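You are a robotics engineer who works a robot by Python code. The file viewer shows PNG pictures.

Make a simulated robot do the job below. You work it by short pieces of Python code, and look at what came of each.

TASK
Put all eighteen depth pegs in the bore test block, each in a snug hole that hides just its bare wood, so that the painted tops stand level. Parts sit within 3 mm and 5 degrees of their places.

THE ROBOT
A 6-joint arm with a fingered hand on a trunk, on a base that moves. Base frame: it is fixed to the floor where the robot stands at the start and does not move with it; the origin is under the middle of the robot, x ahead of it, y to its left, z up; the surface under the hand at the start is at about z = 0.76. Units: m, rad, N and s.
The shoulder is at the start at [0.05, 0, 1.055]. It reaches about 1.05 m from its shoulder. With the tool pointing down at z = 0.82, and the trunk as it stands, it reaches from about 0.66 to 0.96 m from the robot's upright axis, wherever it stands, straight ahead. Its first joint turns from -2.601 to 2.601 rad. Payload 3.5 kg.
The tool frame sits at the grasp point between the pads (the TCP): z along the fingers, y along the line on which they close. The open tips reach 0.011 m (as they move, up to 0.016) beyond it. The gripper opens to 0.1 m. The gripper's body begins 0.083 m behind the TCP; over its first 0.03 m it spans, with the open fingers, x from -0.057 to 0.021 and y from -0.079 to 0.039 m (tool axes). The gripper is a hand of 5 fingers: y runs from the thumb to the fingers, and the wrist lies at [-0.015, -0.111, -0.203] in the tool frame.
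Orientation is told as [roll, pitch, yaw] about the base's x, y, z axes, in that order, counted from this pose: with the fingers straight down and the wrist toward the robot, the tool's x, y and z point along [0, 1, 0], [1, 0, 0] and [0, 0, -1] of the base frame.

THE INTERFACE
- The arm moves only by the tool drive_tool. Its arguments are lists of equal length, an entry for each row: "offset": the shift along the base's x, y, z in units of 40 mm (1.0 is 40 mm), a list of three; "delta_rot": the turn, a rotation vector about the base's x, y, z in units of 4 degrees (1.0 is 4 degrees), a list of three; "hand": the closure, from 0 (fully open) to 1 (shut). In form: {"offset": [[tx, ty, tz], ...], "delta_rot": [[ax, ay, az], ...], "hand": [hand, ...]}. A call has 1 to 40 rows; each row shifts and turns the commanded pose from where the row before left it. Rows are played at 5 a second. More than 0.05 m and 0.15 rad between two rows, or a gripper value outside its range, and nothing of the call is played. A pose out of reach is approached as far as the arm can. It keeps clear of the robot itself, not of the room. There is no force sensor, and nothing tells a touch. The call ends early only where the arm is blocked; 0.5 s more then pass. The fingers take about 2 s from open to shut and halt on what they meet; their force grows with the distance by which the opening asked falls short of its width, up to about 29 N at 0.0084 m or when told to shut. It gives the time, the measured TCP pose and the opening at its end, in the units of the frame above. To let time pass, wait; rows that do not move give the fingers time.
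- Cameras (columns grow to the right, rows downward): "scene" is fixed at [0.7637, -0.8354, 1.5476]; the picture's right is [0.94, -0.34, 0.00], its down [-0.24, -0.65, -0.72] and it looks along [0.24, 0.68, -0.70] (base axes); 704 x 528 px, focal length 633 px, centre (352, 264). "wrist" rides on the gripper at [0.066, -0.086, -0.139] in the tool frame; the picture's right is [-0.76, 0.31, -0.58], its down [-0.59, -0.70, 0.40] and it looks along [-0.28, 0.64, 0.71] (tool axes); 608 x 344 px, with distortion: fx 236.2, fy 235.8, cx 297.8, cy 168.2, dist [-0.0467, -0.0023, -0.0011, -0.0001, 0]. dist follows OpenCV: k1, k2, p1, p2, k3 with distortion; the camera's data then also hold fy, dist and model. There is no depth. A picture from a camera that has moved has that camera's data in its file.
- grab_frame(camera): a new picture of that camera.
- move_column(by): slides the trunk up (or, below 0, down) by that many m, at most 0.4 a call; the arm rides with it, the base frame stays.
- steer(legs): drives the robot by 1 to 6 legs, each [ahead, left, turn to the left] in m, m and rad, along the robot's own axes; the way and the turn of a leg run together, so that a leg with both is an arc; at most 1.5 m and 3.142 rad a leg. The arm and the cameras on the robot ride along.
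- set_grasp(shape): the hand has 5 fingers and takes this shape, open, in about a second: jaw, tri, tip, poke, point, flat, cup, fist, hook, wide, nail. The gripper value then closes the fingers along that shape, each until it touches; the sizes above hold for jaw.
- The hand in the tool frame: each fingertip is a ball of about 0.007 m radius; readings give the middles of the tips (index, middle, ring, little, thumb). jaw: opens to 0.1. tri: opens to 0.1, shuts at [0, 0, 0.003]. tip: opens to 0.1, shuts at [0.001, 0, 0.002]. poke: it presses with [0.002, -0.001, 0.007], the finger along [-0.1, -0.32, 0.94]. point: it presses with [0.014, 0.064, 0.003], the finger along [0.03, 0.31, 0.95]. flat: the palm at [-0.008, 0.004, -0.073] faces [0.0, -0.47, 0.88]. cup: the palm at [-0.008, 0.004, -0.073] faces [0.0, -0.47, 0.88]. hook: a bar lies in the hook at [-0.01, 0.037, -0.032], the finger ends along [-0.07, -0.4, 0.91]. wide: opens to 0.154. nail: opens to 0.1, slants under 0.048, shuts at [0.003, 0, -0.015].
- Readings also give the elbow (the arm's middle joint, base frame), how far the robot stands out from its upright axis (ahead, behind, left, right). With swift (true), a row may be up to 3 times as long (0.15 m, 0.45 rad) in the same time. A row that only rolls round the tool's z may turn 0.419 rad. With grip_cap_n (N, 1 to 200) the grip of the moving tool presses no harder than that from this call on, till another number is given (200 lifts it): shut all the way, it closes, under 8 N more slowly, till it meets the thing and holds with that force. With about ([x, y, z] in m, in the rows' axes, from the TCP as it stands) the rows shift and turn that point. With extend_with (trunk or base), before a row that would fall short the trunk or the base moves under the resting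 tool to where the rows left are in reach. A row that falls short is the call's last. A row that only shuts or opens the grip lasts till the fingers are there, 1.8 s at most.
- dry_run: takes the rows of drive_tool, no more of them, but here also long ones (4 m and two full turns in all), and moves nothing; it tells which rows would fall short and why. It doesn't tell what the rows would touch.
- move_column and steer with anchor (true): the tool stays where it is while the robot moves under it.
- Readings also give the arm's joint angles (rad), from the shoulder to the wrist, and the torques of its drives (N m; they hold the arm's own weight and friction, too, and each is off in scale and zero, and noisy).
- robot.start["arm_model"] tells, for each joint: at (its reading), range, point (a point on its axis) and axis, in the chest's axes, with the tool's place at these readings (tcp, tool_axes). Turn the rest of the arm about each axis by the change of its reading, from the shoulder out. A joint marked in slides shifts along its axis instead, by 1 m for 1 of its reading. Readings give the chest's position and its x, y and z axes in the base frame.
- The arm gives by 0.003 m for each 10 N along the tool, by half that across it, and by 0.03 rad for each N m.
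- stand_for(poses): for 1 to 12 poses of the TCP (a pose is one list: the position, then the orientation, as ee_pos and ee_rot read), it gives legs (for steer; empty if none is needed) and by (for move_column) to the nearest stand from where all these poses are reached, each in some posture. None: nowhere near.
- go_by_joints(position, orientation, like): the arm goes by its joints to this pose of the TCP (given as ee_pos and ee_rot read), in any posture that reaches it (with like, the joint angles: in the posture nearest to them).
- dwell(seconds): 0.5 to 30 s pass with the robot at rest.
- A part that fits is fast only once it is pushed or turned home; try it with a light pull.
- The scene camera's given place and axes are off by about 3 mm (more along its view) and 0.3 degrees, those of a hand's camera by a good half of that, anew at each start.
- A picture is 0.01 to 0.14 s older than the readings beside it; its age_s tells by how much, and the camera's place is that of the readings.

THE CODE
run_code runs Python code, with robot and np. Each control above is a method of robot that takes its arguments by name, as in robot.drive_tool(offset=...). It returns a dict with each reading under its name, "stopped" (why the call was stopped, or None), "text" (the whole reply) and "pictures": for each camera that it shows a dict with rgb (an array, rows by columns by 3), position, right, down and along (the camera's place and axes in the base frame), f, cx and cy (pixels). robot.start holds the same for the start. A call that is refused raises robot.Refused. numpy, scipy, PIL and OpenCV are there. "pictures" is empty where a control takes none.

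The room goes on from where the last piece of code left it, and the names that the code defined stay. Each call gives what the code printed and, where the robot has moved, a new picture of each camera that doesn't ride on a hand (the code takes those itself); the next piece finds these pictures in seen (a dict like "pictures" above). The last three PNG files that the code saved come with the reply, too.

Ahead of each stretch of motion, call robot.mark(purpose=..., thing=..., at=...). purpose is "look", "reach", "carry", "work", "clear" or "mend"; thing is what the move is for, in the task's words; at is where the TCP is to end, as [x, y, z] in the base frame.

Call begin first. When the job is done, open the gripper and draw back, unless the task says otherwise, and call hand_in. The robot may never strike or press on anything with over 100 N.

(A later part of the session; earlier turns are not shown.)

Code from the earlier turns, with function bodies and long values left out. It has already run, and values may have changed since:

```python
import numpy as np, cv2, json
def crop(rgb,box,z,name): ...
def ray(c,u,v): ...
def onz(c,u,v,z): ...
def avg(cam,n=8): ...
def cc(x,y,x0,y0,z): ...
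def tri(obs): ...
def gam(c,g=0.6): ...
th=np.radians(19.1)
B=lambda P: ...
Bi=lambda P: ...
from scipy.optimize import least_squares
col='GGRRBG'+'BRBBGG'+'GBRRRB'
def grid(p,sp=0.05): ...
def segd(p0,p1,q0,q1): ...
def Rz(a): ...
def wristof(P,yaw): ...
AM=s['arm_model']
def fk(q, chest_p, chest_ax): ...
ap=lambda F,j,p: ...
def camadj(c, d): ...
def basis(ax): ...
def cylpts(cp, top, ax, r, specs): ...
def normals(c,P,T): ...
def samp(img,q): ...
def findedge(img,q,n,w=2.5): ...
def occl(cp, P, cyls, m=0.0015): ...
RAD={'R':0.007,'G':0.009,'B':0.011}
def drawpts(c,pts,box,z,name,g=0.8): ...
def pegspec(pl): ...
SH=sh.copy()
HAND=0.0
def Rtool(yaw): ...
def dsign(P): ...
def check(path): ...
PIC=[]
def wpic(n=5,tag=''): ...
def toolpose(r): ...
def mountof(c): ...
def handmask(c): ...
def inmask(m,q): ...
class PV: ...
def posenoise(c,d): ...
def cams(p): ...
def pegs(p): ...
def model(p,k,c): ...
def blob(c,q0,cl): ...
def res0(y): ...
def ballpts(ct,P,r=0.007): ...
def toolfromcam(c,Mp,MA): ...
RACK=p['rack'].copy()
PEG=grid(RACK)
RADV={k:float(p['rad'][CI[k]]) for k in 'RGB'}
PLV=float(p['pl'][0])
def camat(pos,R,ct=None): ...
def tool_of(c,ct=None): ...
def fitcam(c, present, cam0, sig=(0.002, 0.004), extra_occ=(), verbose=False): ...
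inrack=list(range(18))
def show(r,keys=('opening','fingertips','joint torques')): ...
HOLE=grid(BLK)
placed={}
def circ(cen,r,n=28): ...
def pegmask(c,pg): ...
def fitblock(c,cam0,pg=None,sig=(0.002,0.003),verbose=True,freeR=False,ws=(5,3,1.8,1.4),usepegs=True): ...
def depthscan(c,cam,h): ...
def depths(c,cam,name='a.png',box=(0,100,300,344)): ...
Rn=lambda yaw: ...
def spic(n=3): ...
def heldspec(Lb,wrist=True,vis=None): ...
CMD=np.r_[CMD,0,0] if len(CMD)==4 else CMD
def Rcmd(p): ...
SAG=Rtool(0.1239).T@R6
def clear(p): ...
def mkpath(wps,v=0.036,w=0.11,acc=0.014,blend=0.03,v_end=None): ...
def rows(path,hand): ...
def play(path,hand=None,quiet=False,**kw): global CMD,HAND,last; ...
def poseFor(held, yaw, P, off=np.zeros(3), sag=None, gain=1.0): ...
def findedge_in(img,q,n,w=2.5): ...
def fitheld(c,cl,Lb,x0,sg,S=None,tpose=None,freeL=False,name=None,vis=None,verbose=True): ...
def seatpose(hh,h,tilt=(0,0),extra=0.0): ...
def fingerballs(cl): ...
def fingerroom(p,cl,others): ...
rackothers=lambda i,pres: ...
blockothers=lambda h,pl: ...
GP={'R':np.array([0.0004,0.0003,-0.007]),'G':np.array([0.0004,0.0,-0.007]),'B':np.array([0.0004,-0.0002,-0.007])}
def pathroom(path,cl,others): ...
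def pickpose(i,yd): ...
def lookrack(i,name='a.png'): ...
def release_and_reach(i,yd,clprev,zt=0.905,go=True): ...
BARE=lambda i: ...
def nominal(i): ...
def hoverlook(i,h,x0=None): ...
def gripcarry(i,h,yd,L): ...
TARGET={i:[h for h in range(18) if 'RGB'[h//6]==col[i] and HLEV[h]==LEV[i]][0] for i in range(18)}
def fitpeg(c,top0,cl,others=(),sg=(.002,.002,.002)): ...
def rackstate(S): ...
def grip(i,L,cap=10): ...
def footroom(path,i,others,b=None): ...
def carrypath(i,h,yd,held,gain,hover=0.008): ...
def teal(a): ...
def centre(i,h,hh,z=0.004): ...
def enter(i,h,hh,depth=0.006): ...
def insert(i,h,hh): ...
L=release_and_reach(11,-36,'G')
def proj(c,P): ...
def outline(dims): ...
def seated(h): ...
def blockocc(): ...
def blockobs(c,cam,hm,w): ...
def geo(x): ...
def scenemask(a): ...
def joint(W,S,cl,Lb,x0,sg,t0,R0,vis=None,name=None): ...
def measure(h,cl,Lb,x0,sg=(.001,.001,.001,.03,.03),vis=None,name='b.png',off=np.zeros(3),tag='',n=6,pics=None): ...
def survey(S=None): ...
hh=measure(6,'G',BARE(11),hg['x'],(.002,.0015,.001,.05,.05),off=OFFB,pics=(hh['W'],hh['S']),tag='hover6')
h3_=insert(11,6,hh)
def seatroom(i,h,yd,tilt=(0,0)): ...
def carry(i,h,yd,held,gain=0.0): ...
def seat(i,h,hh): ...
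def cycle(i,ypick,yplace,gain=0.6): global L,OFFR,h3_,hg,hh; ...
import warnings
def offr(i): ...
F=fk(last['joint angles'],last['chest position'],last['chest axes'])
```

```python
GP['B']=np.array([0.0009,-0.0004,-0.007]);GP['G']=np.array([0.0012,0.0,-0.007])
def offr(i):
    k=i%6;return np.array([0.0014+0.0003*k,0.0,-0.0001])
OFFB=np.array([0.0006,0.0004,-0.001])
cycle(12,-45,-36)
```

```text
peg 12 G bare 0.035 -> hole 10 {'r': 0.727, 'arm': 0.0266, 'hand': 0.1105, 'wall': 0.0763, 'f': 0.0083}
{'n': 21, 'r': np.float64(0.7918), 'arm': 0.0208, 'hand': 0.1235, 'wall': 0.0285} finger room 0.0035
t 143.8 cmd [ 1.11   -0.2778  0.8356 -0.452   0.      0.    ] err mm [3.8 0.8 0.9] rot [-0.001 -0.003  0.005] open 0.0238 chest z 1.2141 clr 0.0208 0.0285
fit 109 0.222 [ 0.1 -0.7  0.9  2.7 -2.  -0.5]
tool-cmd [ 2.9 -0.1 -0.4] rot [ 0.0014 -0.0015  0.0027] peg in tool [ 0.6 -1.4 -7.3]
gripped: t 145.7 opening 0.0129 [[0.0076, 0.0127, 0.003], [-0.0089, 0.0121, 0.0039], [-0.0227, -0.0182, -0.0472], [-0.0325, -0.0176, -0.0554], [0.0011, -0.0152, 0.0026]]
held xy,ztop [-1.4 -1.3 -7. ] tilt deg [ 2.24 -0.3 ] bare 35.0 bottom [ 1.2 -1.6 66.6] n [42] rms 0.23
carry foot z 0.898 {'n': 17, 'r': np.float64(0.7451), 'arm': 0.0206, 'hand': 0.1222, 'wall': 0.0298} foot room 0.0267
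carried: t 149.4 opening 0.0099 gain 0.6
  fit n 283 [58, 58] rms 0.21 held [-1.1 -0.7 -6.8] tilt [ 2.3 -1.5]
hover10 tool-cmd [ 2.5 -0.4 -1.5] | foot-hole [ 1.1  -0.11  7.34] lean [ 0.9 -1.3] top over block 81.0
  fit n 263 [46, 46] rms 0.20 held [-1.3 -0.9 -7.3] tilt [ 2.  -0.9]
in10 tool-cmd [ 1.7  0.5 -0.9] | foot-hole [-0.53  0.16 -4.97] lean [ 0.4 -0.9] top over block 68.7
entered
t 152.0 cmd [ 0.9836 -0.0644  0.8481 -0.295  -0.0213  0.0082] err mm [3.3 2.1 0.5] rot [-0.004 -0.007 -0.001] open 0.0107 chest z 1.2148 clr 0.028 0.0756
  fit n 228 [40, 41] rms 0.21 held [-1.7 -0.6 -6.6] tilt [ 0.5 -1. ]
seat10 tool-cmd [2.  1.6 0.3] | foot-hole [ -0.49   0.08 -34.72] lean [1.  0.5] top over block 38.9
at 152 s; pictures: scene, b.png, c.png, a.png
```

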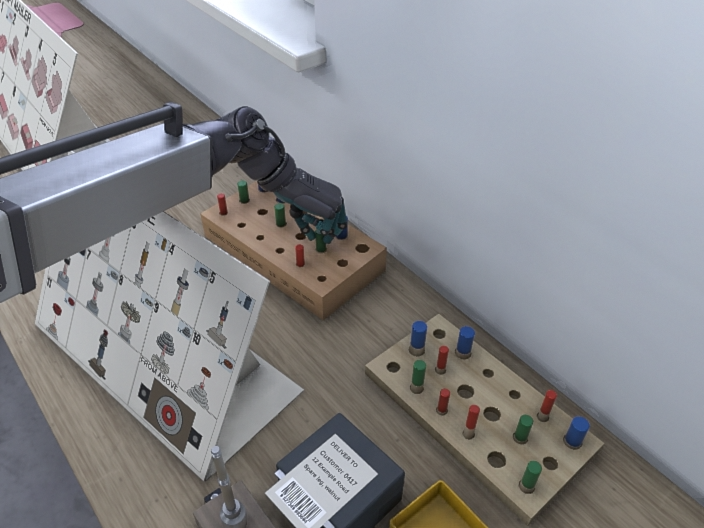

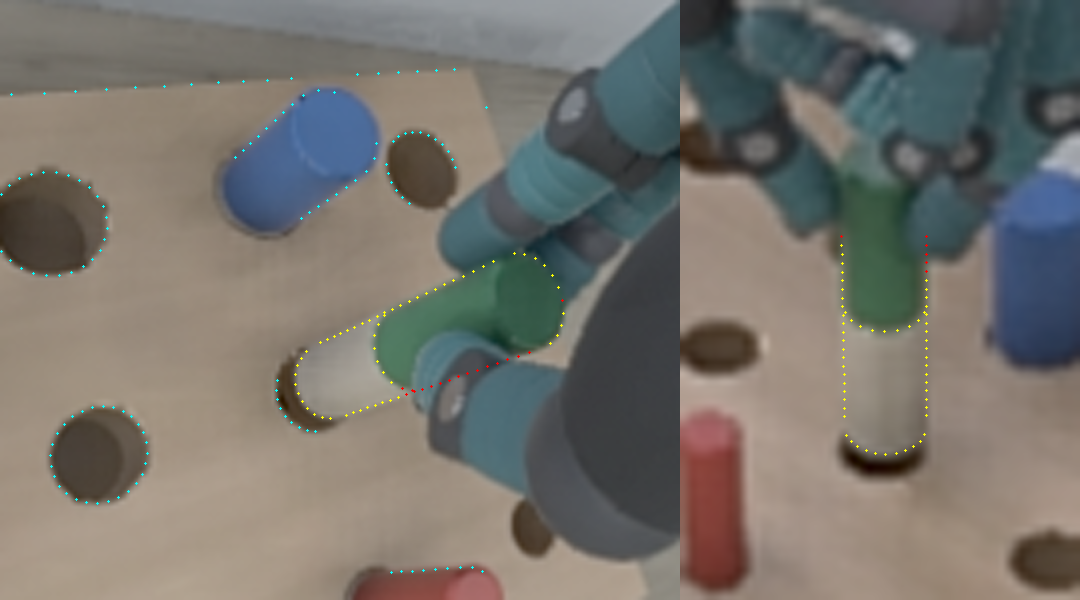

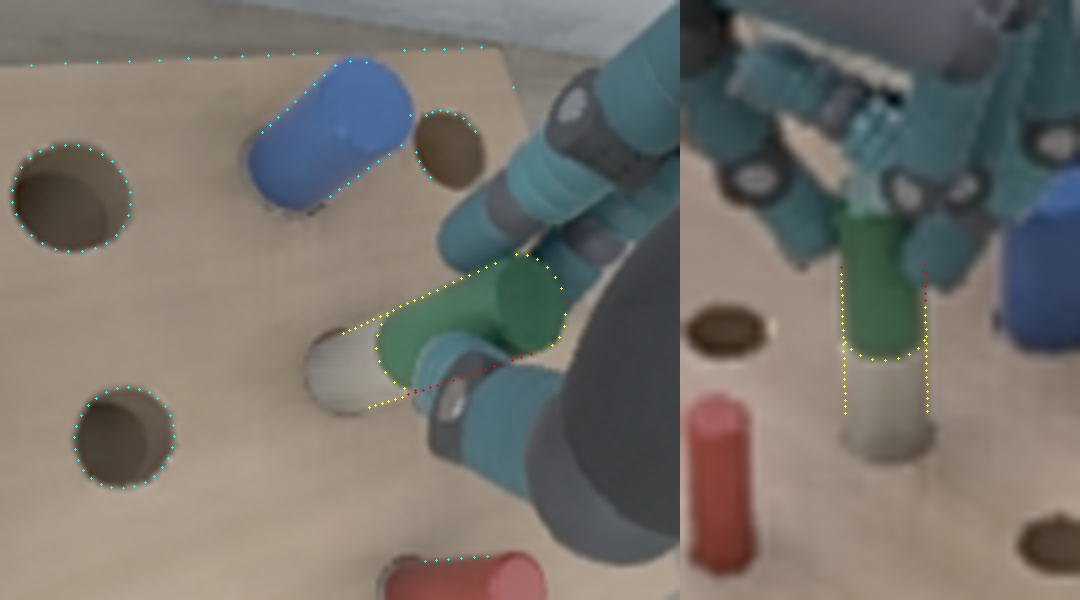

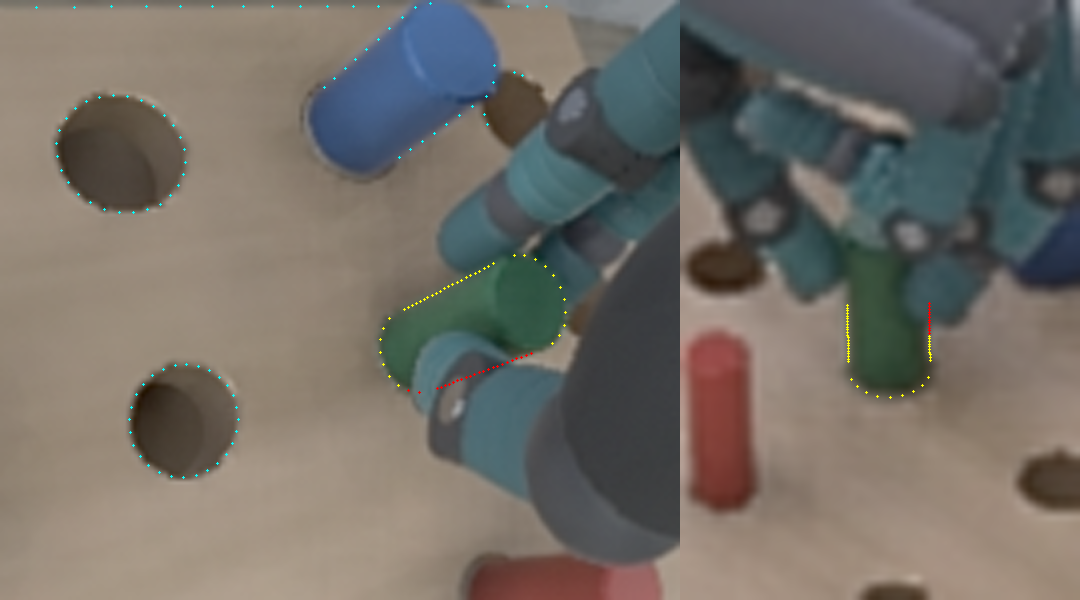

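```python
def carrypath(i,h,yd,held,gain,hover=0.008):
    g=poseFor(held,th+np.radians(yd),HOLE[h]+[0,0,hover],OFFB,gain=gain)
    oth=rackothers(i,inrack)+blockothers(h,placed);Lz=held['bot'][2];need=min(0.025,clear(CMD)['arm']-0.0005,clear(g)['arm']-0.0005)
    for zf in np.arange(0.838,0.90,0.004):
        zt=zf+Lz;up=CMD.copy();up[2]=zt;ab=g.copy();ab[2]=zt
        path=mkpath([up,ab,g],acc=0.008,v_end=0.006,blend=[(min(0.04,zt-CMD[2]-0.025),0.04),(0.04,max(zt-g[2]-0.008,0.004))])
        ck=check(path)
        if footroom(path,i,oth,held['bot'])>0.013 and ck['arm']>need: break
    print('carry foot z',round(zf,3),ck,'foot room',round(footroom(path,i,oth,held['bot']),4));return path,g
RO=np.array([0.0027,0.0,-0.0002])
def offr(i): return RO+[0.0001*(i%6-2),0,0]
_cycle=cycle
def cycle(i,ypick,yplace,gain=0.6):
    global RO,OFFB
    p_=pickpose(i,ypick);f_=fingerroom(p_,col[i],rackothers(i,inrack));print('pick room',round(f_,4),{k:round(float(v),4) for k,v in clear(p_).items()});assert f_>0.003
    assert seatroom(i,TARGET[i],yplace)['f']>0.003
    _cycle(i,ypick,yplace,gain)
    RO=0.4*RO+0.6*(L['t']-L['W']['r']['cmd'][:3]);OFFB=0.4*OFFB+0.6*hh['off']
    print('levels',{h:round(v[2]*1000,1) for h,v in survey(h3_['S']).items()})
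OFFB=np.array([0.0018,0.0002,-0.0012])
cycle(3,-50,-55)
```

```text
pick room 0.0214 {'r': 0.6742, 'arm': 0.0674, 'hand': 0.1011, 'wall': 0.1239}
peg 3 R bare 0.035 -> hole 5 {'r': 0.701, 'arm': 0.0225, 'hand': 0.0874, 'wall': 0.121, 'f': 0.0074}
{'n': 19, 'r': np.float64(0.7308), 'arm': 0.028, 'hand': 0.077, 'wall': 0.0756} finger room 0.0014
t 158.5 cmd [ 1.0691 -0.452   0.8357 -0.5393  0.      0.    ] err mm [2.5 2.9 0.3] rot [ 0.     0.002 -0.001] open 0.024 chest z 1.2149 clr 0.028 0.0756
fit 234 0.317 [-0.1 -0.5 -0.5 -3.3 -4.8  0.3]
tool-cmd [ 2.6  1.1 -0.4] rot [ 0.0048  0.0032 -0.0002] peg in tool [-0.8  2.3 -7.2]
gripped: t 160.6 opening 0.0067 [[0.0094, 0.0144, 0.0044], [-0.0082, 0.004, 0.0014], [-0.0235, -0.0192, -0.0491], [-0.0313, -0.018, -0.058], [-0.0008, -0.0088, 0.0015]]
held xy,ztop [ 4.2  2.7 -6.8] tilt deg [-3.24 -2.69] bare 35.0 bottom [ 0.4 -0.4 66.7] n [49] rms 0.23
carry foot z 0.85 {'n': 17, 'r': np.float64(0.6802), 'arm': 0.0537, 'hand': 0.074, 'wall': 0.1254} foot room 0.0135
carried: t 165.2 opening 0.0046 gain 0.6
  fit n 267 [63, 47] rms 0.21 held [ 4.   1.7 -6.4] tilt [-1.9 -0.6]
hover5 tool-cmd [0.9 1.3 0.3] | foot-hole [0.69 1.98 9.05] lean [-0.7  0.2] top over block 82.7
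  fit n 257 [62, 49] rms 0.21 held [ 4.1  1.4 -6.7] tilt [-1.8 -0.5]
centre5 tool-cmd [1.3 0.6 0.2] | foot-hole [ 0.59 -0.53  4.28] lean [-0.9  0.3] top over block 77.9
  fit n 249 [49, 38] rms 0.22 held [ 4.2  1.4 -6.8] tilt [-2.1 -0.4]
in5 tool-cmd [ 1.5  0.4 -0.4] | foot-hole [ 0.11 -0.38 -6.62] lean [-0.9  0.5] top over block 67.0
entered
t 169.0 cmd [ 0.9587 -0.1357  0.848  -0.6266  0.0143 -0.039 ] err mm [3.  1.  1.6] rot [ 0.002 -0.001  0.001] open 0.0046 chest z 1.2148 clr 0.0171 0.1299
  fit n 229 [41, 10] rms 0.23 held [ 4.   1.6 -6.8] tilt [-1.4 -2.2]
seat5 tool-cmd [ 2.  -0.3  0.8] | foot-hole [  0.38   0.19 -33.98] lean [ 0.1 -1. ] top over block 39.7
levels {16: np.float64(0.6), 4: np.float64(-0.4), 8: np.float64(-2.0), 6: np.float64(-3.2), 13: np.float64(0.9), 0: np.float64(0.4), 12: np.float64(-1.9), 10: np.float64(3.0), 5: np.float64(-0.2)}
at 169 s; pictures: scene, b.png, c.png, a.png
```

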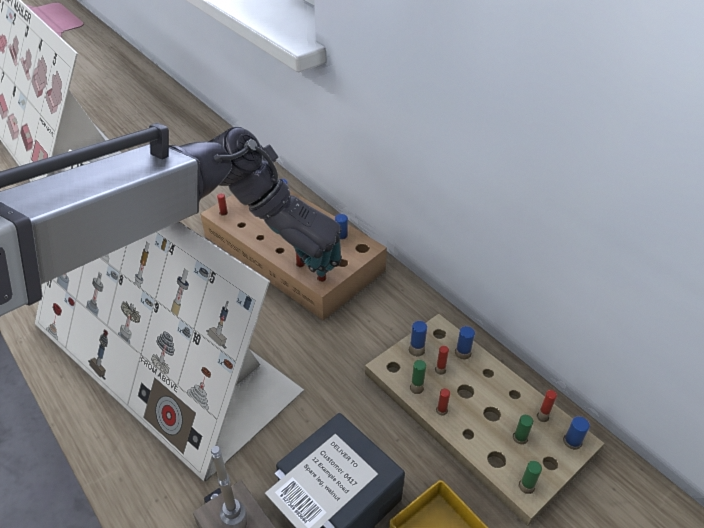

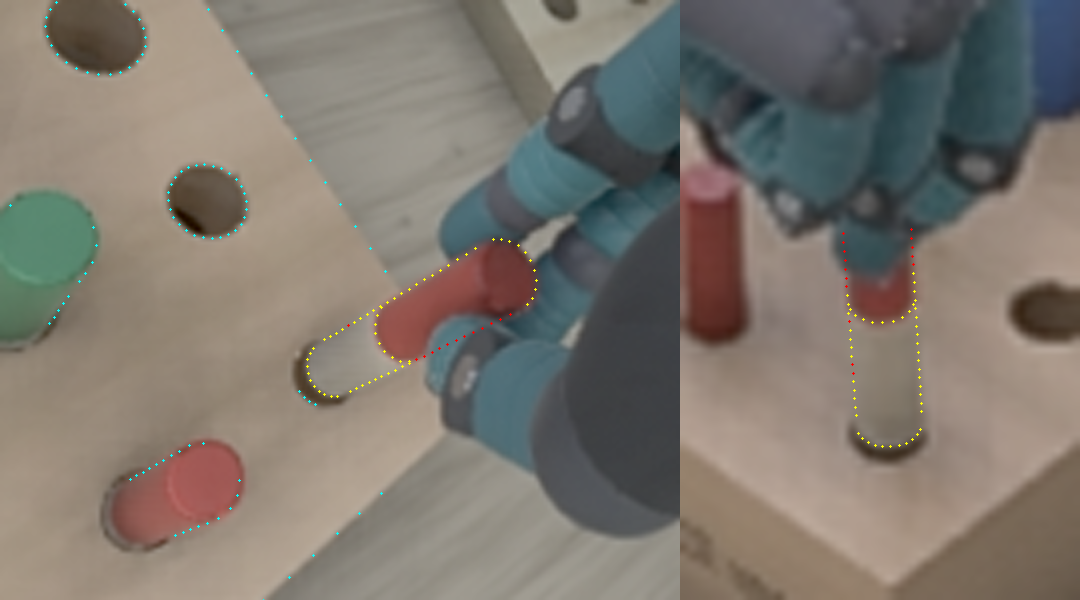

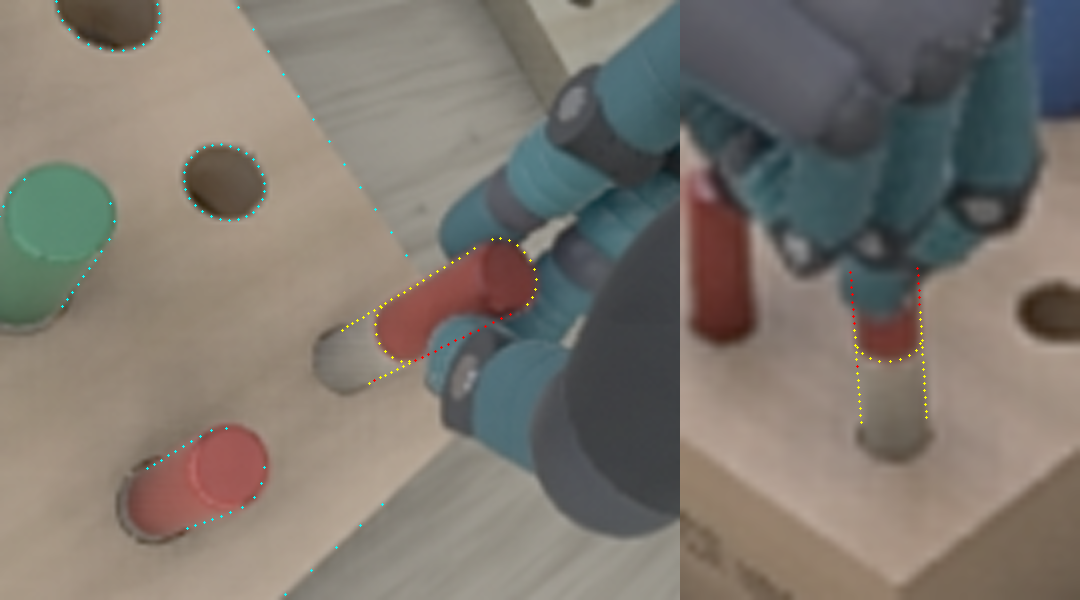

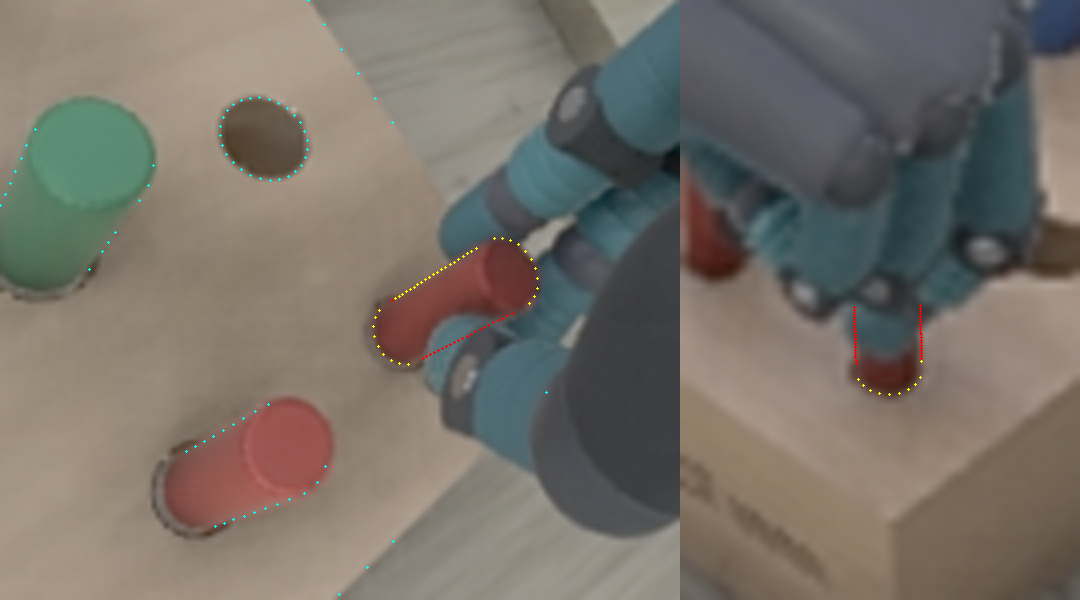

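```python
GP['R']=np.array([-0.0003,0.0016,-0.007])
def cycle(i,ypick,yplace,gain=0.6):
    global RO,OFFB
    p_=pickpose(i,ypick);f_=fingerroom(p_,col[i],rackothers(i,inrack));print('pick room',round(f_,4),{k:round(float(v),4) for k,v in clear(p_).items()});assert f_>0.003
    assert seatroom(i,TARGET[i],yplace)['f']>0.003
    _cycle(i,ypick,yplace,gain)
    RO=0.4*RO+0.6*(L['t']-L['W']['r']['cmd'][:3]);OFFB=0.4*OFFB+0.6*hh['off']
cycle(6,10,-28)
```

```text
pick room 0.0279 {'r': 0.6886, 'arm': 0.0311, 'hand': 0.0841, 'wall': 0.0729}
peg 6 B bare 0.029 -> hole 17 {'r': 0.7586, 'arm': 0.0343, 'hand': 0.1494, 'wall': 0.0181, 'f': 0.0148}
{'n': 19, 'r': np.float64(0.6888), 'arm': 0.0171, 'hand': 0.0726, 'wall': 0.0728} finger room 0.003
t 175.7 cmd [ 1.0637 -0.2962  0.8298  0.5079  0.      0.    ] err mm [ 1.2  0.1 -0.3] rot [-0.002 -0.002  0.002] open 0.0286 chest z 1.2156 clr 0.0171 0.0728
fit 86 0.17 [-0.6 -0.6  0.   1.1 -1.1 -3.4]
tool-cmd [ 2.3  1.6 -0.4] rot [-0.0014  0.0002  0.0035] peg in tool [-0.  -0.8 -7.1]
gripped: t 177.5 opening 0.0158 [[0.0084, 0.0137, 0.0042], [-0.0088, 0.0157, 0.0029], [-0.0226, -0.0189, -0.0493], [-0.0319, -0.0166, -0.0577], [-0.0002, -0.0158, 0.003]]
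held xy,ztop [-1.6 -0.7 -7.8] tilt deg [ 1.61 -0.95] bare 29.0 bottom [ 0.1 -1.7 59.8] n [37] rms 0.23
carry foot z 0.838 {'n': 16, 'r': np.float64(0.7529), 'arm': 0.0325, 'hand': 0.0807, 'wall': 0.0181} foot room 0.0272
carried: t 181.3 opening 0.0157 gain 0.6
  fit n 188 [54, 52] rms 0.23 held [-2.6 -0.2 -6.9] tilt [ 1.3 -1.3]
hover17 tool-cmd [ 1.4  1.5 -0.1] | foot-hole [ 0.12 -0.27  7.35] lean [ 0.5 -0.8] top over block 75.0
  fit n 161 [40, 34] rms 0.23 held [-2.6  0.1 -7.1] tilt [ 1.4 -2.3]
in17 tool-cmd [2.1 1.9 0.9] | foot-hole [-0.04  0.4  -4.86] lean [ 1.5 -0.9] top over block 62.8
entered
t 183.9 cmd [ 1.0499 -0.0844  0.8465 -0.1553 -0.0262 -0.0186] err mm [2.6 1.  2.2] rot [0.002 0.001 0.005] open 0.0159 chest z 1.2144 clr 0.0313 0.0181
  fit n 143 [39, 33] rms 0.24 held [-2.5  0.5 -7.3] tilt [ 2.  -2.1]
seat17 tool-cmd [1.4 1.9 1.7] | foot-hole [ -0.74   1.2  -28.18] lean [ 0.4 -1.1] top over block 39.5
at 184 s; pictures: scene, b.png, c.png, a.png
```

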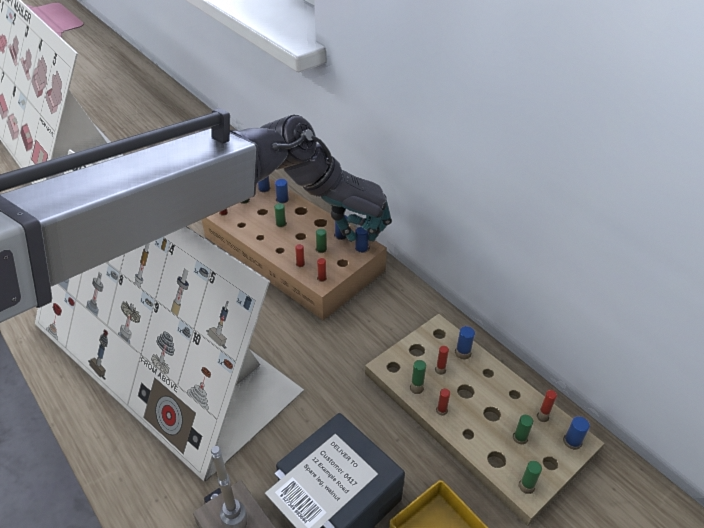

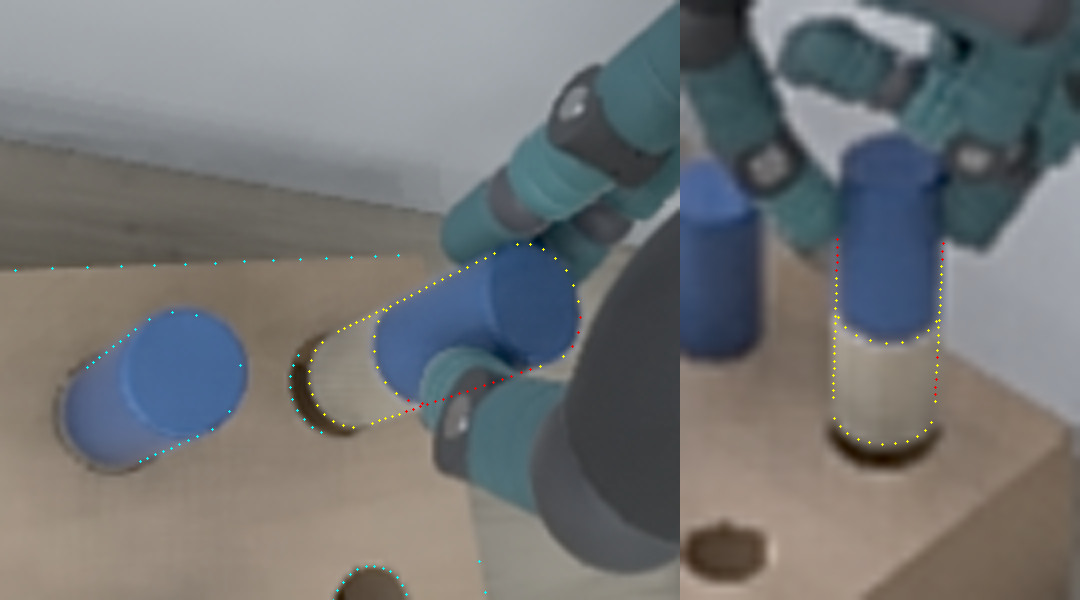

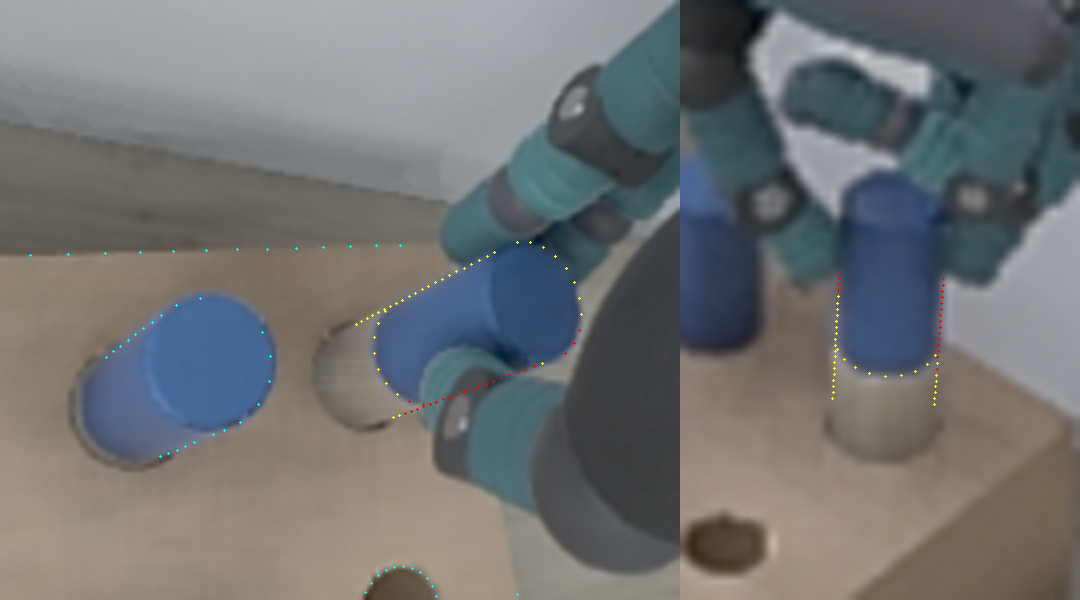

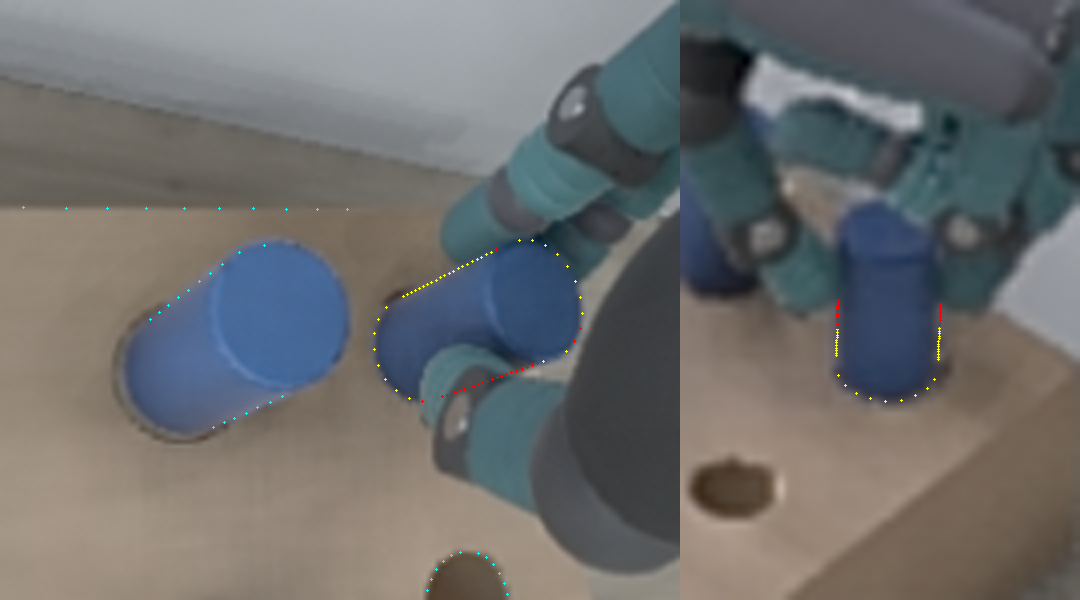

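```python
cycle(1,-18,-36)
```

```text
pick room 0.0119 {'r': 0.6386, 'arm': 0.0422, 'hand': 0.0484, 'wall': 0.124}
peg 1 G bare 0.029 -> hole 11 {'r': 0.7198, 'arm': 0.0269, 'hand': 0.1091, 'wall': 0.0682, 'f': 0.0083}
{'n': 16, 'r': np.float64(0.7581), 'arm': 0.0313, 'hand': 0.0488, 'wall': 0.02} finger room 0.0023
t 189.1 cmd [ 1.0346 -0.3621  0.8299  0.0192  0.      0.    ] err mm [2.5 1.1 1.5] rot [ 0.002 -0.006 -0.003] open 0.0273 chest z 1.2134 clr 0.0313 0.02
fit 77 0.161 [ 0.3 -0.3  0.3  0.1  0.8  2.7]
tool-cmd [ 2.9  1.1 -0.2] rot [ 0.0012 -0.0013 -0.0022] peg in tool [ 1.4 -0.6 -6.9]
gripped: t 191.0 opening 0.0137 [[0.009, 0.0143, 0.0041], [-0.0083, 0.0087, 0.0031], [-0.0225, -0.0193, -0.0495], [-0.0317, -0.0172, -0.0583], [-0.0008, -0.0137, 0.0018]]
held xy,ztop [ 4.  -0.2 -6.8] tilt deg [-2.   -2.45] bare 29.0 bottom [ 1.9 -2.8 60.8] n [45] rms 0.24
carry foot z 0.838 {'n': 15, 'r': np.float64(0.7032), 'arm': 0.0427, 'hand': 0.0488, 'wall': 0.0726} foot room 0.0281
carried: t 194.5 opening 0.0094 gain 0.6
  fit n 228 [59, 52] rms 0.21 held [ 4.2  0.1 -5.8] tilt [-2.4 -3.3]
hover11 tool-cmd [ 1.6  1.8 -0. ] | foot-hole [-0.42  0.75  7.25] lean [2.  0.4] top over block 74.9
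  fit n 207 [49, 39] rms 0.22 held [ 4.2  0.4 -5.6] tilt [-2.4 -3.8]
in11 tool-cmd [ 1.5  1.3 -0.5] | foot-hole [-0.49 -0.5  -6.65] lean [2.5 0.4] top over block 60.9
entered
t 196.9 cmd [ 1.0048 -0.1141  0.8492 -0.295   0.019  -0.0577] err mm [1.8 2.3 1.4] rot [-0.004  0.002 -0.   ] open 0.0094 chest z 1.2152 clr 0.0198 0.0724
  fit n 188 [38, 26] rms 0.20 held [ 4.1  0.8 -5.2] tilt [-2.  -3.7]
seat11 tool-cmd [0.8 1.3 0.5] | foot-hole [ -0.77  -0.02 -28.71] lean [ 0.5 -0.2] top over block 38.9
at 197 s; pictures: scene, b.png, c.png, a.png
```

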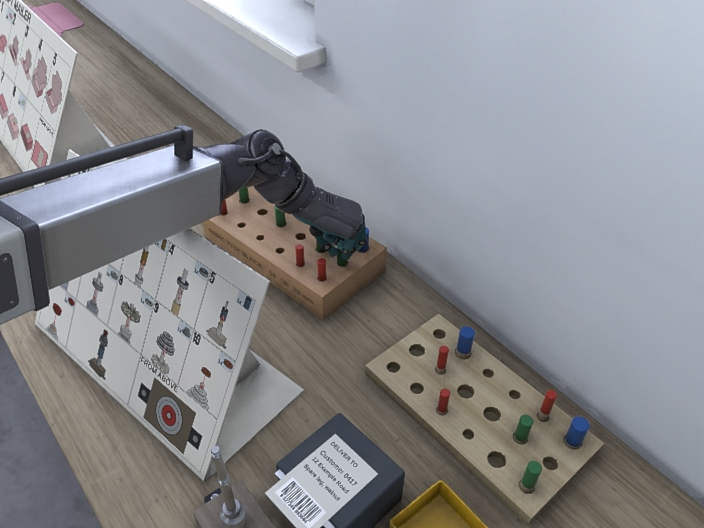

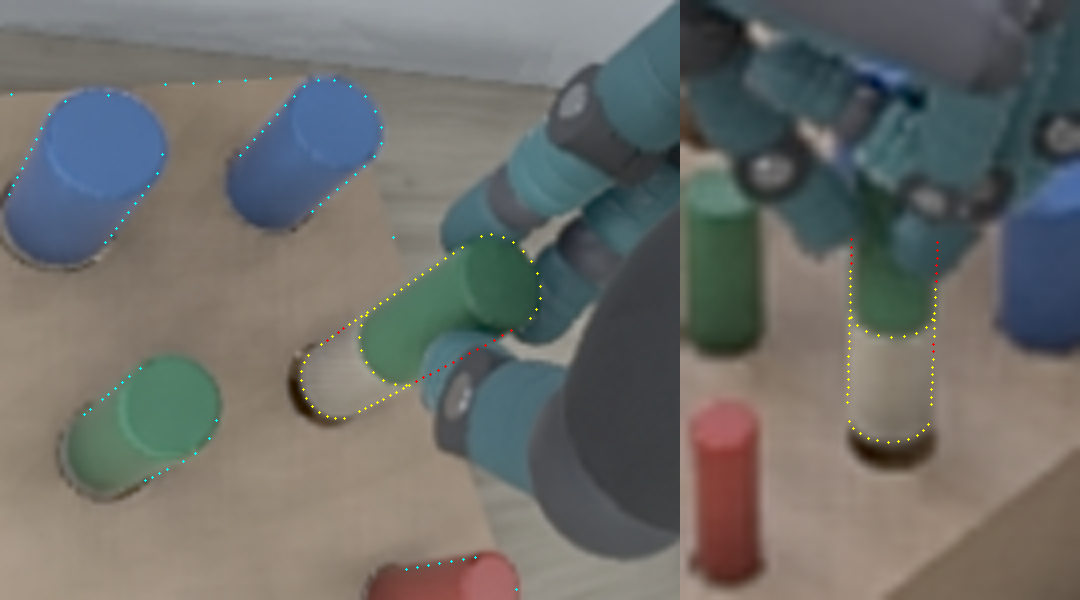

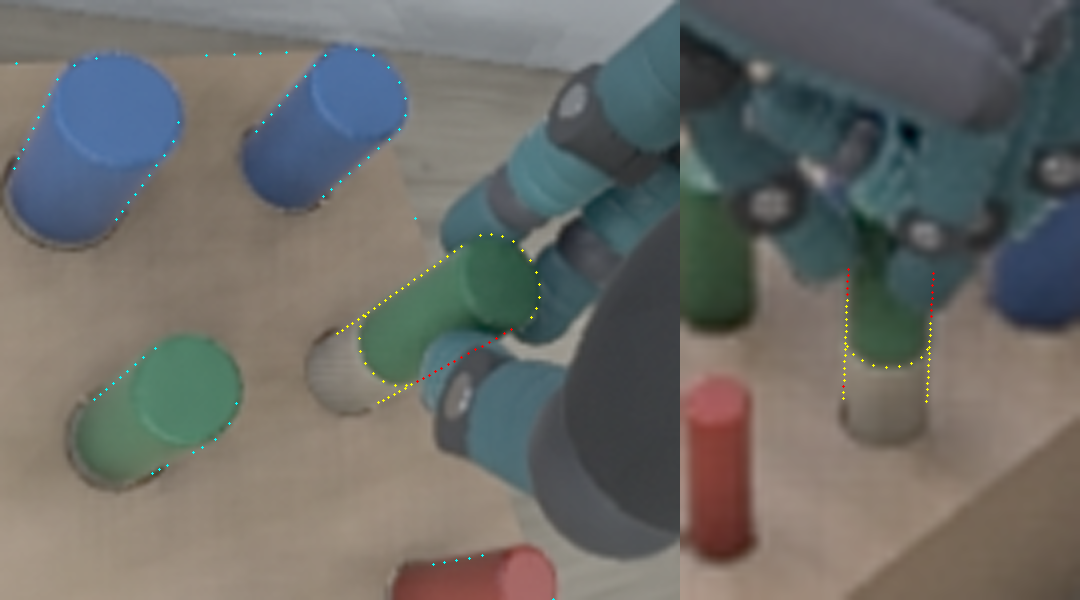

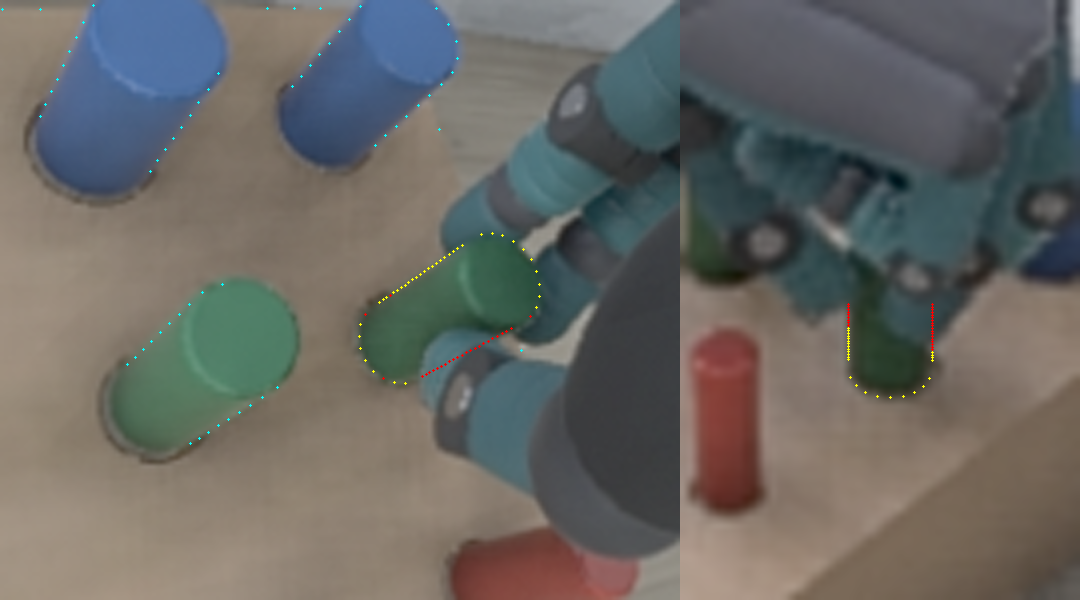

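```python
GP['G']=np.array([0.0007,-0.0002,-0.0075]);GP['R']=np.array([-0.0003,0.0016,-0.0075])
cycle(16,-40,-55)
```

```text
pick room 0.014 {'r': 0.7734, 'arm': 0.1013, 'hand': 0.2045, 'wall': 0.0212}
peg 16 R bare 0.029 -> hole 1 {'r': 0.7571, 'arm': 0.0214, 'hand': 0.0932, 'wall': 0.1532, 'f': 0.0074}
{'n': 18, 'r': np.float64(0.7729), 'arm': 0.0198, 'hand': 0.0914, 'wall': 0.0217} finger room 0.0013
t 202.5 cmd [ 1.1803 -0.4634  0.8293 -0.3648  0.      0.    ] err mm [ 2.6 -0.6  2. ] rot [-0.005 -0.001  0.001] open 0.0247 chest z 1.2154 clr 0.0198 0.0217
fit 85 0.349 [ 3.6 -0.  -1.2  3.3 -6.2  2.5]
tool-cmd [ 2.9 -0.1  2.1] rot [ 0.0066 -0.002   0.0026] peg in tool [ 0.9  1.1 -5.1]
gripped: t 205.0 opening 0.0073 [[0.0095, 0.0131, 0.0046], [-0.0082, 0.0033, 0.0025], [-0.0227, -0.0196, -0.0522], [-0.0326, -0.0181, -0.061], [-0.0013, -0.0091, 0.0023]]
held xy,ztop [ 4.6  1.6 -7.1] tilt deg [-4.89 -1.23] bare 29.0 bottom [-0.6  0.3 60.3] n [45] rms 0.27
carry foot z 0.87 {'n': 25, 'r': np.float64(0.773), 'arm': 0.0475, 'hand': 0.091, 'wall': 0.0213} foot room 0.0138
carried: t 210.5 opening 0.0054 gain 0.6
  fit n 360 [61, 53] rms 0.17 held [ 5.2 -0.2 -6.7] tilt [-4.3  1.8]
hover1 tool-cmd [ 0.3 -0.4 -1.2] | foot-hole [ 0.46 -1.54  6.62] lean [-1.2  2.4] top over block 74.2
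  fit n 351 [61, 55] rms 0.18 held [ 5.3 -0.3 -6.9] tilt [-4.4  1.9]
centre1 tool-cmd [ 1.  -0.3 -1. ] | foot-hole [0.86 0.06 4.33] lean [-1.3  2.6] top over block 71.9
  fit n 350 [47, 41] rms 0.17 held [ 5.2 -0.3 -7. ] tilt [-4.4  2.1]
in1 tool-cmd [ 1.1 -0.3 -0.6] | foot-hole [ 0.17 -0.06 -5.39] lean [-1.5  2.7] top over block 62.2
entered
t 213.3 cmd [ 0.8648  0.0392  0.8477 -0.6266  0.073  -0.0164] err mm [2.3 2.7 2. ] rot [-0.002 -0.005  0.003] open 0.0054 chest z 1.2158 clr 0.0197 0.1612
  fit n 353 [41, 28] rms 0.17 held [ 4.8  0.4 -6.7] tilt [-3.5  1.2]
seat1 tool-cmd [0.7 0.5 0.5] | foot-hole [  0.3    0.58 -28.6 ] lean [-0.4 -0.5] top over block 39.0
at 213 s; pictures: scene, b.png, c.png, a.png
```

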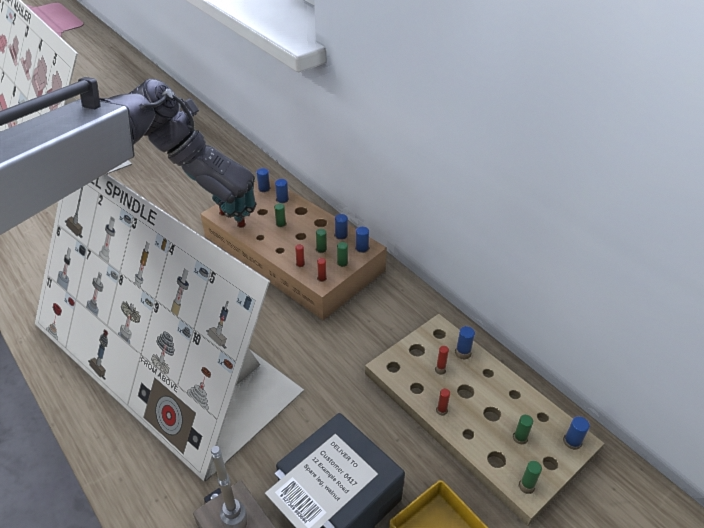

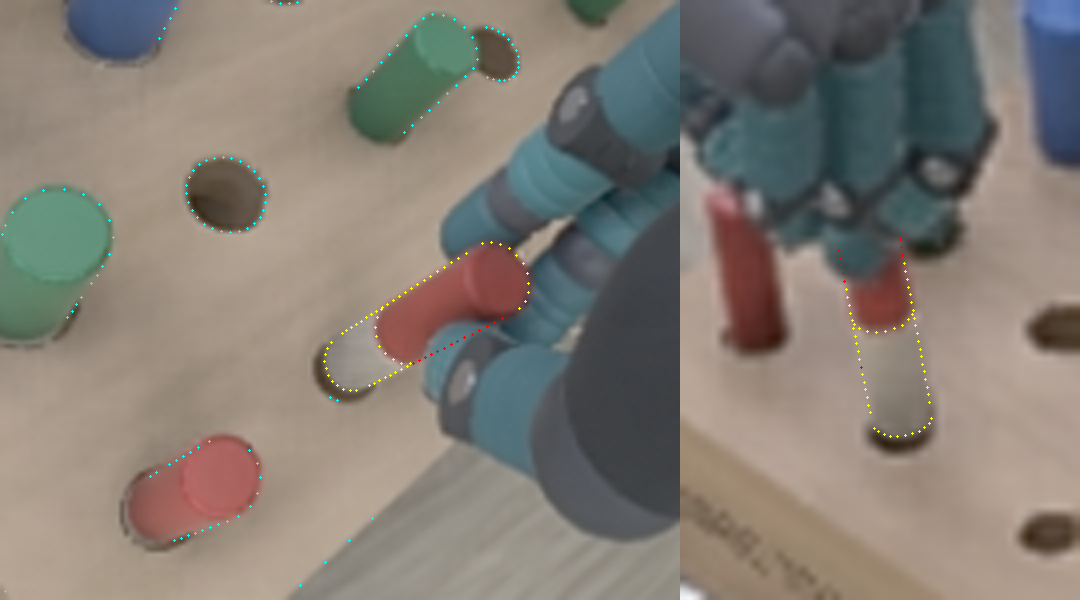

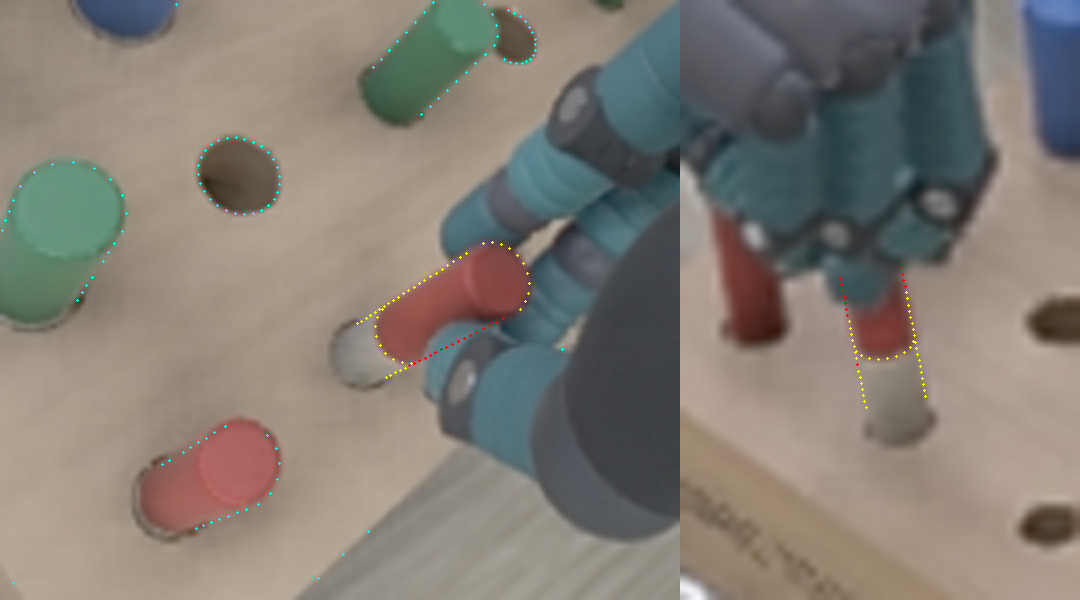

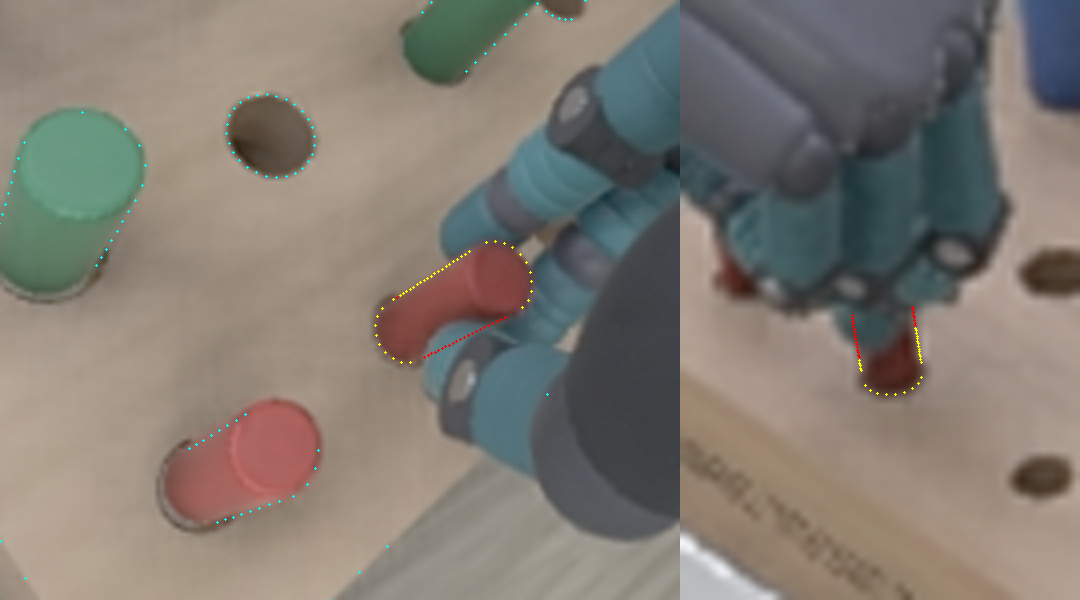

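```python
RP0=grid(RACK)
def rackobs(c,cam,present,zr,dr,w):
    oc=[(PEG[j,0],PEG[j,1],.778,PEG[j,2],RAD[col[j]]) for j in present];P=[];T=[];K=[]
    for i in range(18):
        if i in present:
            a,b=cylpts(cam['position'],PEG[i],[0,0,1],RADV[col[i]],pegspec(PLV));ok=~occl(cam['position'],a,[o for o,j in zip(oc,present) if j!=i]);k=np.zeros((len(a),4))
        else:
            a,b=circ(np.r_[RP0[i,:2],zr],RADV[col[i]]+dr,20);ok=~occl(cam['position'],a,oc);k=np.c_[np.cross(b,[0,0,1]),np.ones(len(a))]
        P.append(a[ok]);T.append(b[ok]);K.append(k[ok])
    P=np.vstack(P);T=np.vstack(T);K=np.vstack(K);d=P-cam['position'];k=d@cam['along']>0.5*np.linalg.norm(d,axis=1);P,T,K=P[k],T[k],K[k]
    q,n=normals(cam,P,T);e,gq=findedge(c['rgbf'],q,n,w);ok=(gq>5)&~inmask(handmask(c),q);return P[ok],e[ok],n[ok],K[ok]
ZR,DR=0.781,0.0012
def fitcam(c,present,cam0,free=False,verbose=False,**kw):
    sg=np.array([.0015]*3+[.004]*3+([.003,.001] if free else [1e-7]*2));y=np.zeros(8)
    for w in(4.5,3,2,1.5,1.3):
        x=y*sg;P,e,n,K=rackobs(c,camadj(cam0,x),present,ZR+x[6],DR+x[7],w);x1=x.copy()
        def res(y):
            x=y*sg;Q=P+K[:,:3]*(x[7]-x1[7])+K[:,3:]*[0,0,x[6]-x1[6]];r_=((proj(camadj(cam0,x),Q)-e)*n).sum(1)/0.35;return np.r_[r_/(1+(r_/2)**2)**.25/1.5,y]
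        f=least_squares(res,y);y=f.x
    if verbose: print('fit',len(P),round(float(np.std(f.fun[:-8])*.525),3),np.round(y*sg*1000,1))
    return camadj(cam0,y*sg)
order=list(placed.values())
for tag in('at4','at9','at3','at16'):
    c=[x for x in PIC if x['tag']==tag][-1];i=int(tag[2:]);pres=[j for j in range(18) if j not in order[:order.index(i)]];cm=c['r']['cmd']
    cam=fitcam(c,pres,camat(cm[:3]+[.0025,0,0],Rcmd(cm)@SAG),free=True,verbose=True);t,R=tool_of(cam);print(tag,np.round(R.T@(PEG[i]-t)*1000,1))
print({h:np.round(v*1000,1).tolist() for h,v in survey().items()})
```

```text
fit 360 0.25 [ 0.3 -0.7  0.3 -5.3 -3.7  6.7 -0.5  0.2]
at4 [ 1.5 -0.8 -6.8]
fit 233 0.324 [ 1.3 -0.2 -0.2 -1.2 -4.8  2.2 -0.1  0.2]
at9 [ 1.9 -0.8 -6. ]
fit 340 0.308 [-0.2 -0.9 -0.2 -4.2 -5.2 -0.  -0.5  0.2]
at3 [-0.8  2.3 -7.1]
fit 153 0.279 [ 1.4 -0.1 -0.2  2.7 -2.3 -1.9 -0.6  0.2]
at16 [ 1.4  0.9 -6.3]
{16: [0.6, -0.2, 0.3], 4: [0.4, -0.1, 0.2], 8: [-0.2, -0.1, 0.6], 6: [1.7, -0.4, -8.8], 13: [0.6, -0.1, 0.4], 0: [0.5, -0.0, -1.2], 12: [-0.1, -0.0, 0.3], 10: [0.7, -0.3, 0.3], 5: [0.6, -0.3, 0.2], 17: [-0.1, -0.1, 0.4], 11: [0.0, -0.1, 0.3], 1: [-0.3, 0.0, -0.2]}
at 213 s; pictures: none, as the robot has not moved
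```

```python
ZR,DR=0.7805,0.0014
GP['R']=np.array([0.0011,0.0014,-0.0075]);RO=np.array([0.0026,0.0008,0.0]);OFFB=np.array([0.0008,0.0003,-0.0008])
def grip(i,L,cap=8):
    e=L['pt']-GP[col[i]];d=L['R']@e;d[2]=0
    if abs(e[0])>0.0011 or abs(e[1])>0.0013:
        g=CMD+np.r_[d*0.8,0,0,0];play(np.array([g]*5),[HAND,1,1,1,1],quiet=True,grip_cap_n=cap)
    else: play(np.array([CMD]*4),1.0,quiet=True,grip_cap_n=cap)
    print('gripped: t',last['time'],'opening',last['opening'],[last['fingertips'][k] for k in(0,1,4)])
    W=wpic(4,'grip%d'%i);return fitheld(W,col[i],BARE(i),nominal(i)['x'],[.002,.0015,.001,.05,.05],vis=PLV+BARE(i)-0.02,name='c.png')
cycle(7,0,-54)
```

```text
pick room 0.0091 {'r': 0.6908, 'arm': 0.0567, 'hand': 0.1028, 'wall': 0.0744}
peg 7 R bare 0.023 -> hole 2 {'r': 0.7365, 'arm': 0.0212, 'hand': 0.0901, 'wall': 0.1455, 'f': 0.0079}
{'n': 23, 'r': np.float64(0.7386), 'arm': 0.0197, 'hand': 0.07, 'wall': 0.0739} finger room 0.0015
t 220.0 cmd [ 1.0801 -0.3438  0.823   0.3334  0.      0.    ] err mm [4.9 0.3 0.7] rot [-0.002 -0.005  0.002] open 0.0219 chest z 1.2145 clr 0.0197 0.0739
fit 206 0.25 [ 0.5 -1.1  1.3 -0.2 -0.1 -1.3  0.  -0. ]
tool-cmd [ 4.1  1.2 -0.2] rot [-0.001   0.0003  0.0008] peg in tool [ 1.2 -0.3 -7.7]
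gripped: t 221.8 opening 0.01 [[0.0081, 0.0133, 0.0033], [-0.0094, 0.0088, 0.0035], [0.0009, -0.01, 0.0018]]
held xy,ztop [ 1.8  1.7 -8.1] tilt deg [ 0.3 -2.8] bare 23.0 bottom [ 2.1 -0.9 53.5] n [41] rms 0.22
carry foot z 0.87 {'n': 23, 'r': np.float64(0.7281), 'arm': 0.0433, 'hand': 0.0835, 'wall': 0.0752} foot room 0.0138
carried: t 226.7 opening 0.0064 gain 0.6
  fit n 387 [58, 48] rms 0.17 held [ 2.5  1.2 -7.8] tilt [-0.9 -1.3]
hover2 tool-cmd [ 0.6  0.3 -1. ] | foot-hole [ 0.05 -0.56  7.41] lean [0.4 0.9] top over block 69.0
  fit n 363 [44, 36] rms 0.17 held [ 2.7  1.1 -7.8] tilt [-0.8 -1.5]
in2 tool-cmd [ 1.3  0.2 -0.4] | foot-hole [ 0.57  0.35 -5.33] lean [0.5 0.7] top over block 56.3
entered
t 229.2 cmd [ 0.8888 -0.0024  0.8471 -0.6091 -0.0161 -0.0186] err mm [2.2 2.6 1.3] rot [-0.001  0.003  0.007] open 0.0061 chest z 1.2147 clr 0.0173 0.149
  fit n 348 [41, 17] rms 0.18 held [ 2.8  1.8 -7.8] tilt [ 0.3 -1.8]
seat2 tool-cmd [1.4 0.7 0.3] | foot-hole [  0.68   0.52 -22.55] lean [ 0.1 -0.3] top over block 39.1
at 229 s; pictures: scene, b.png, c.png, a.png
```

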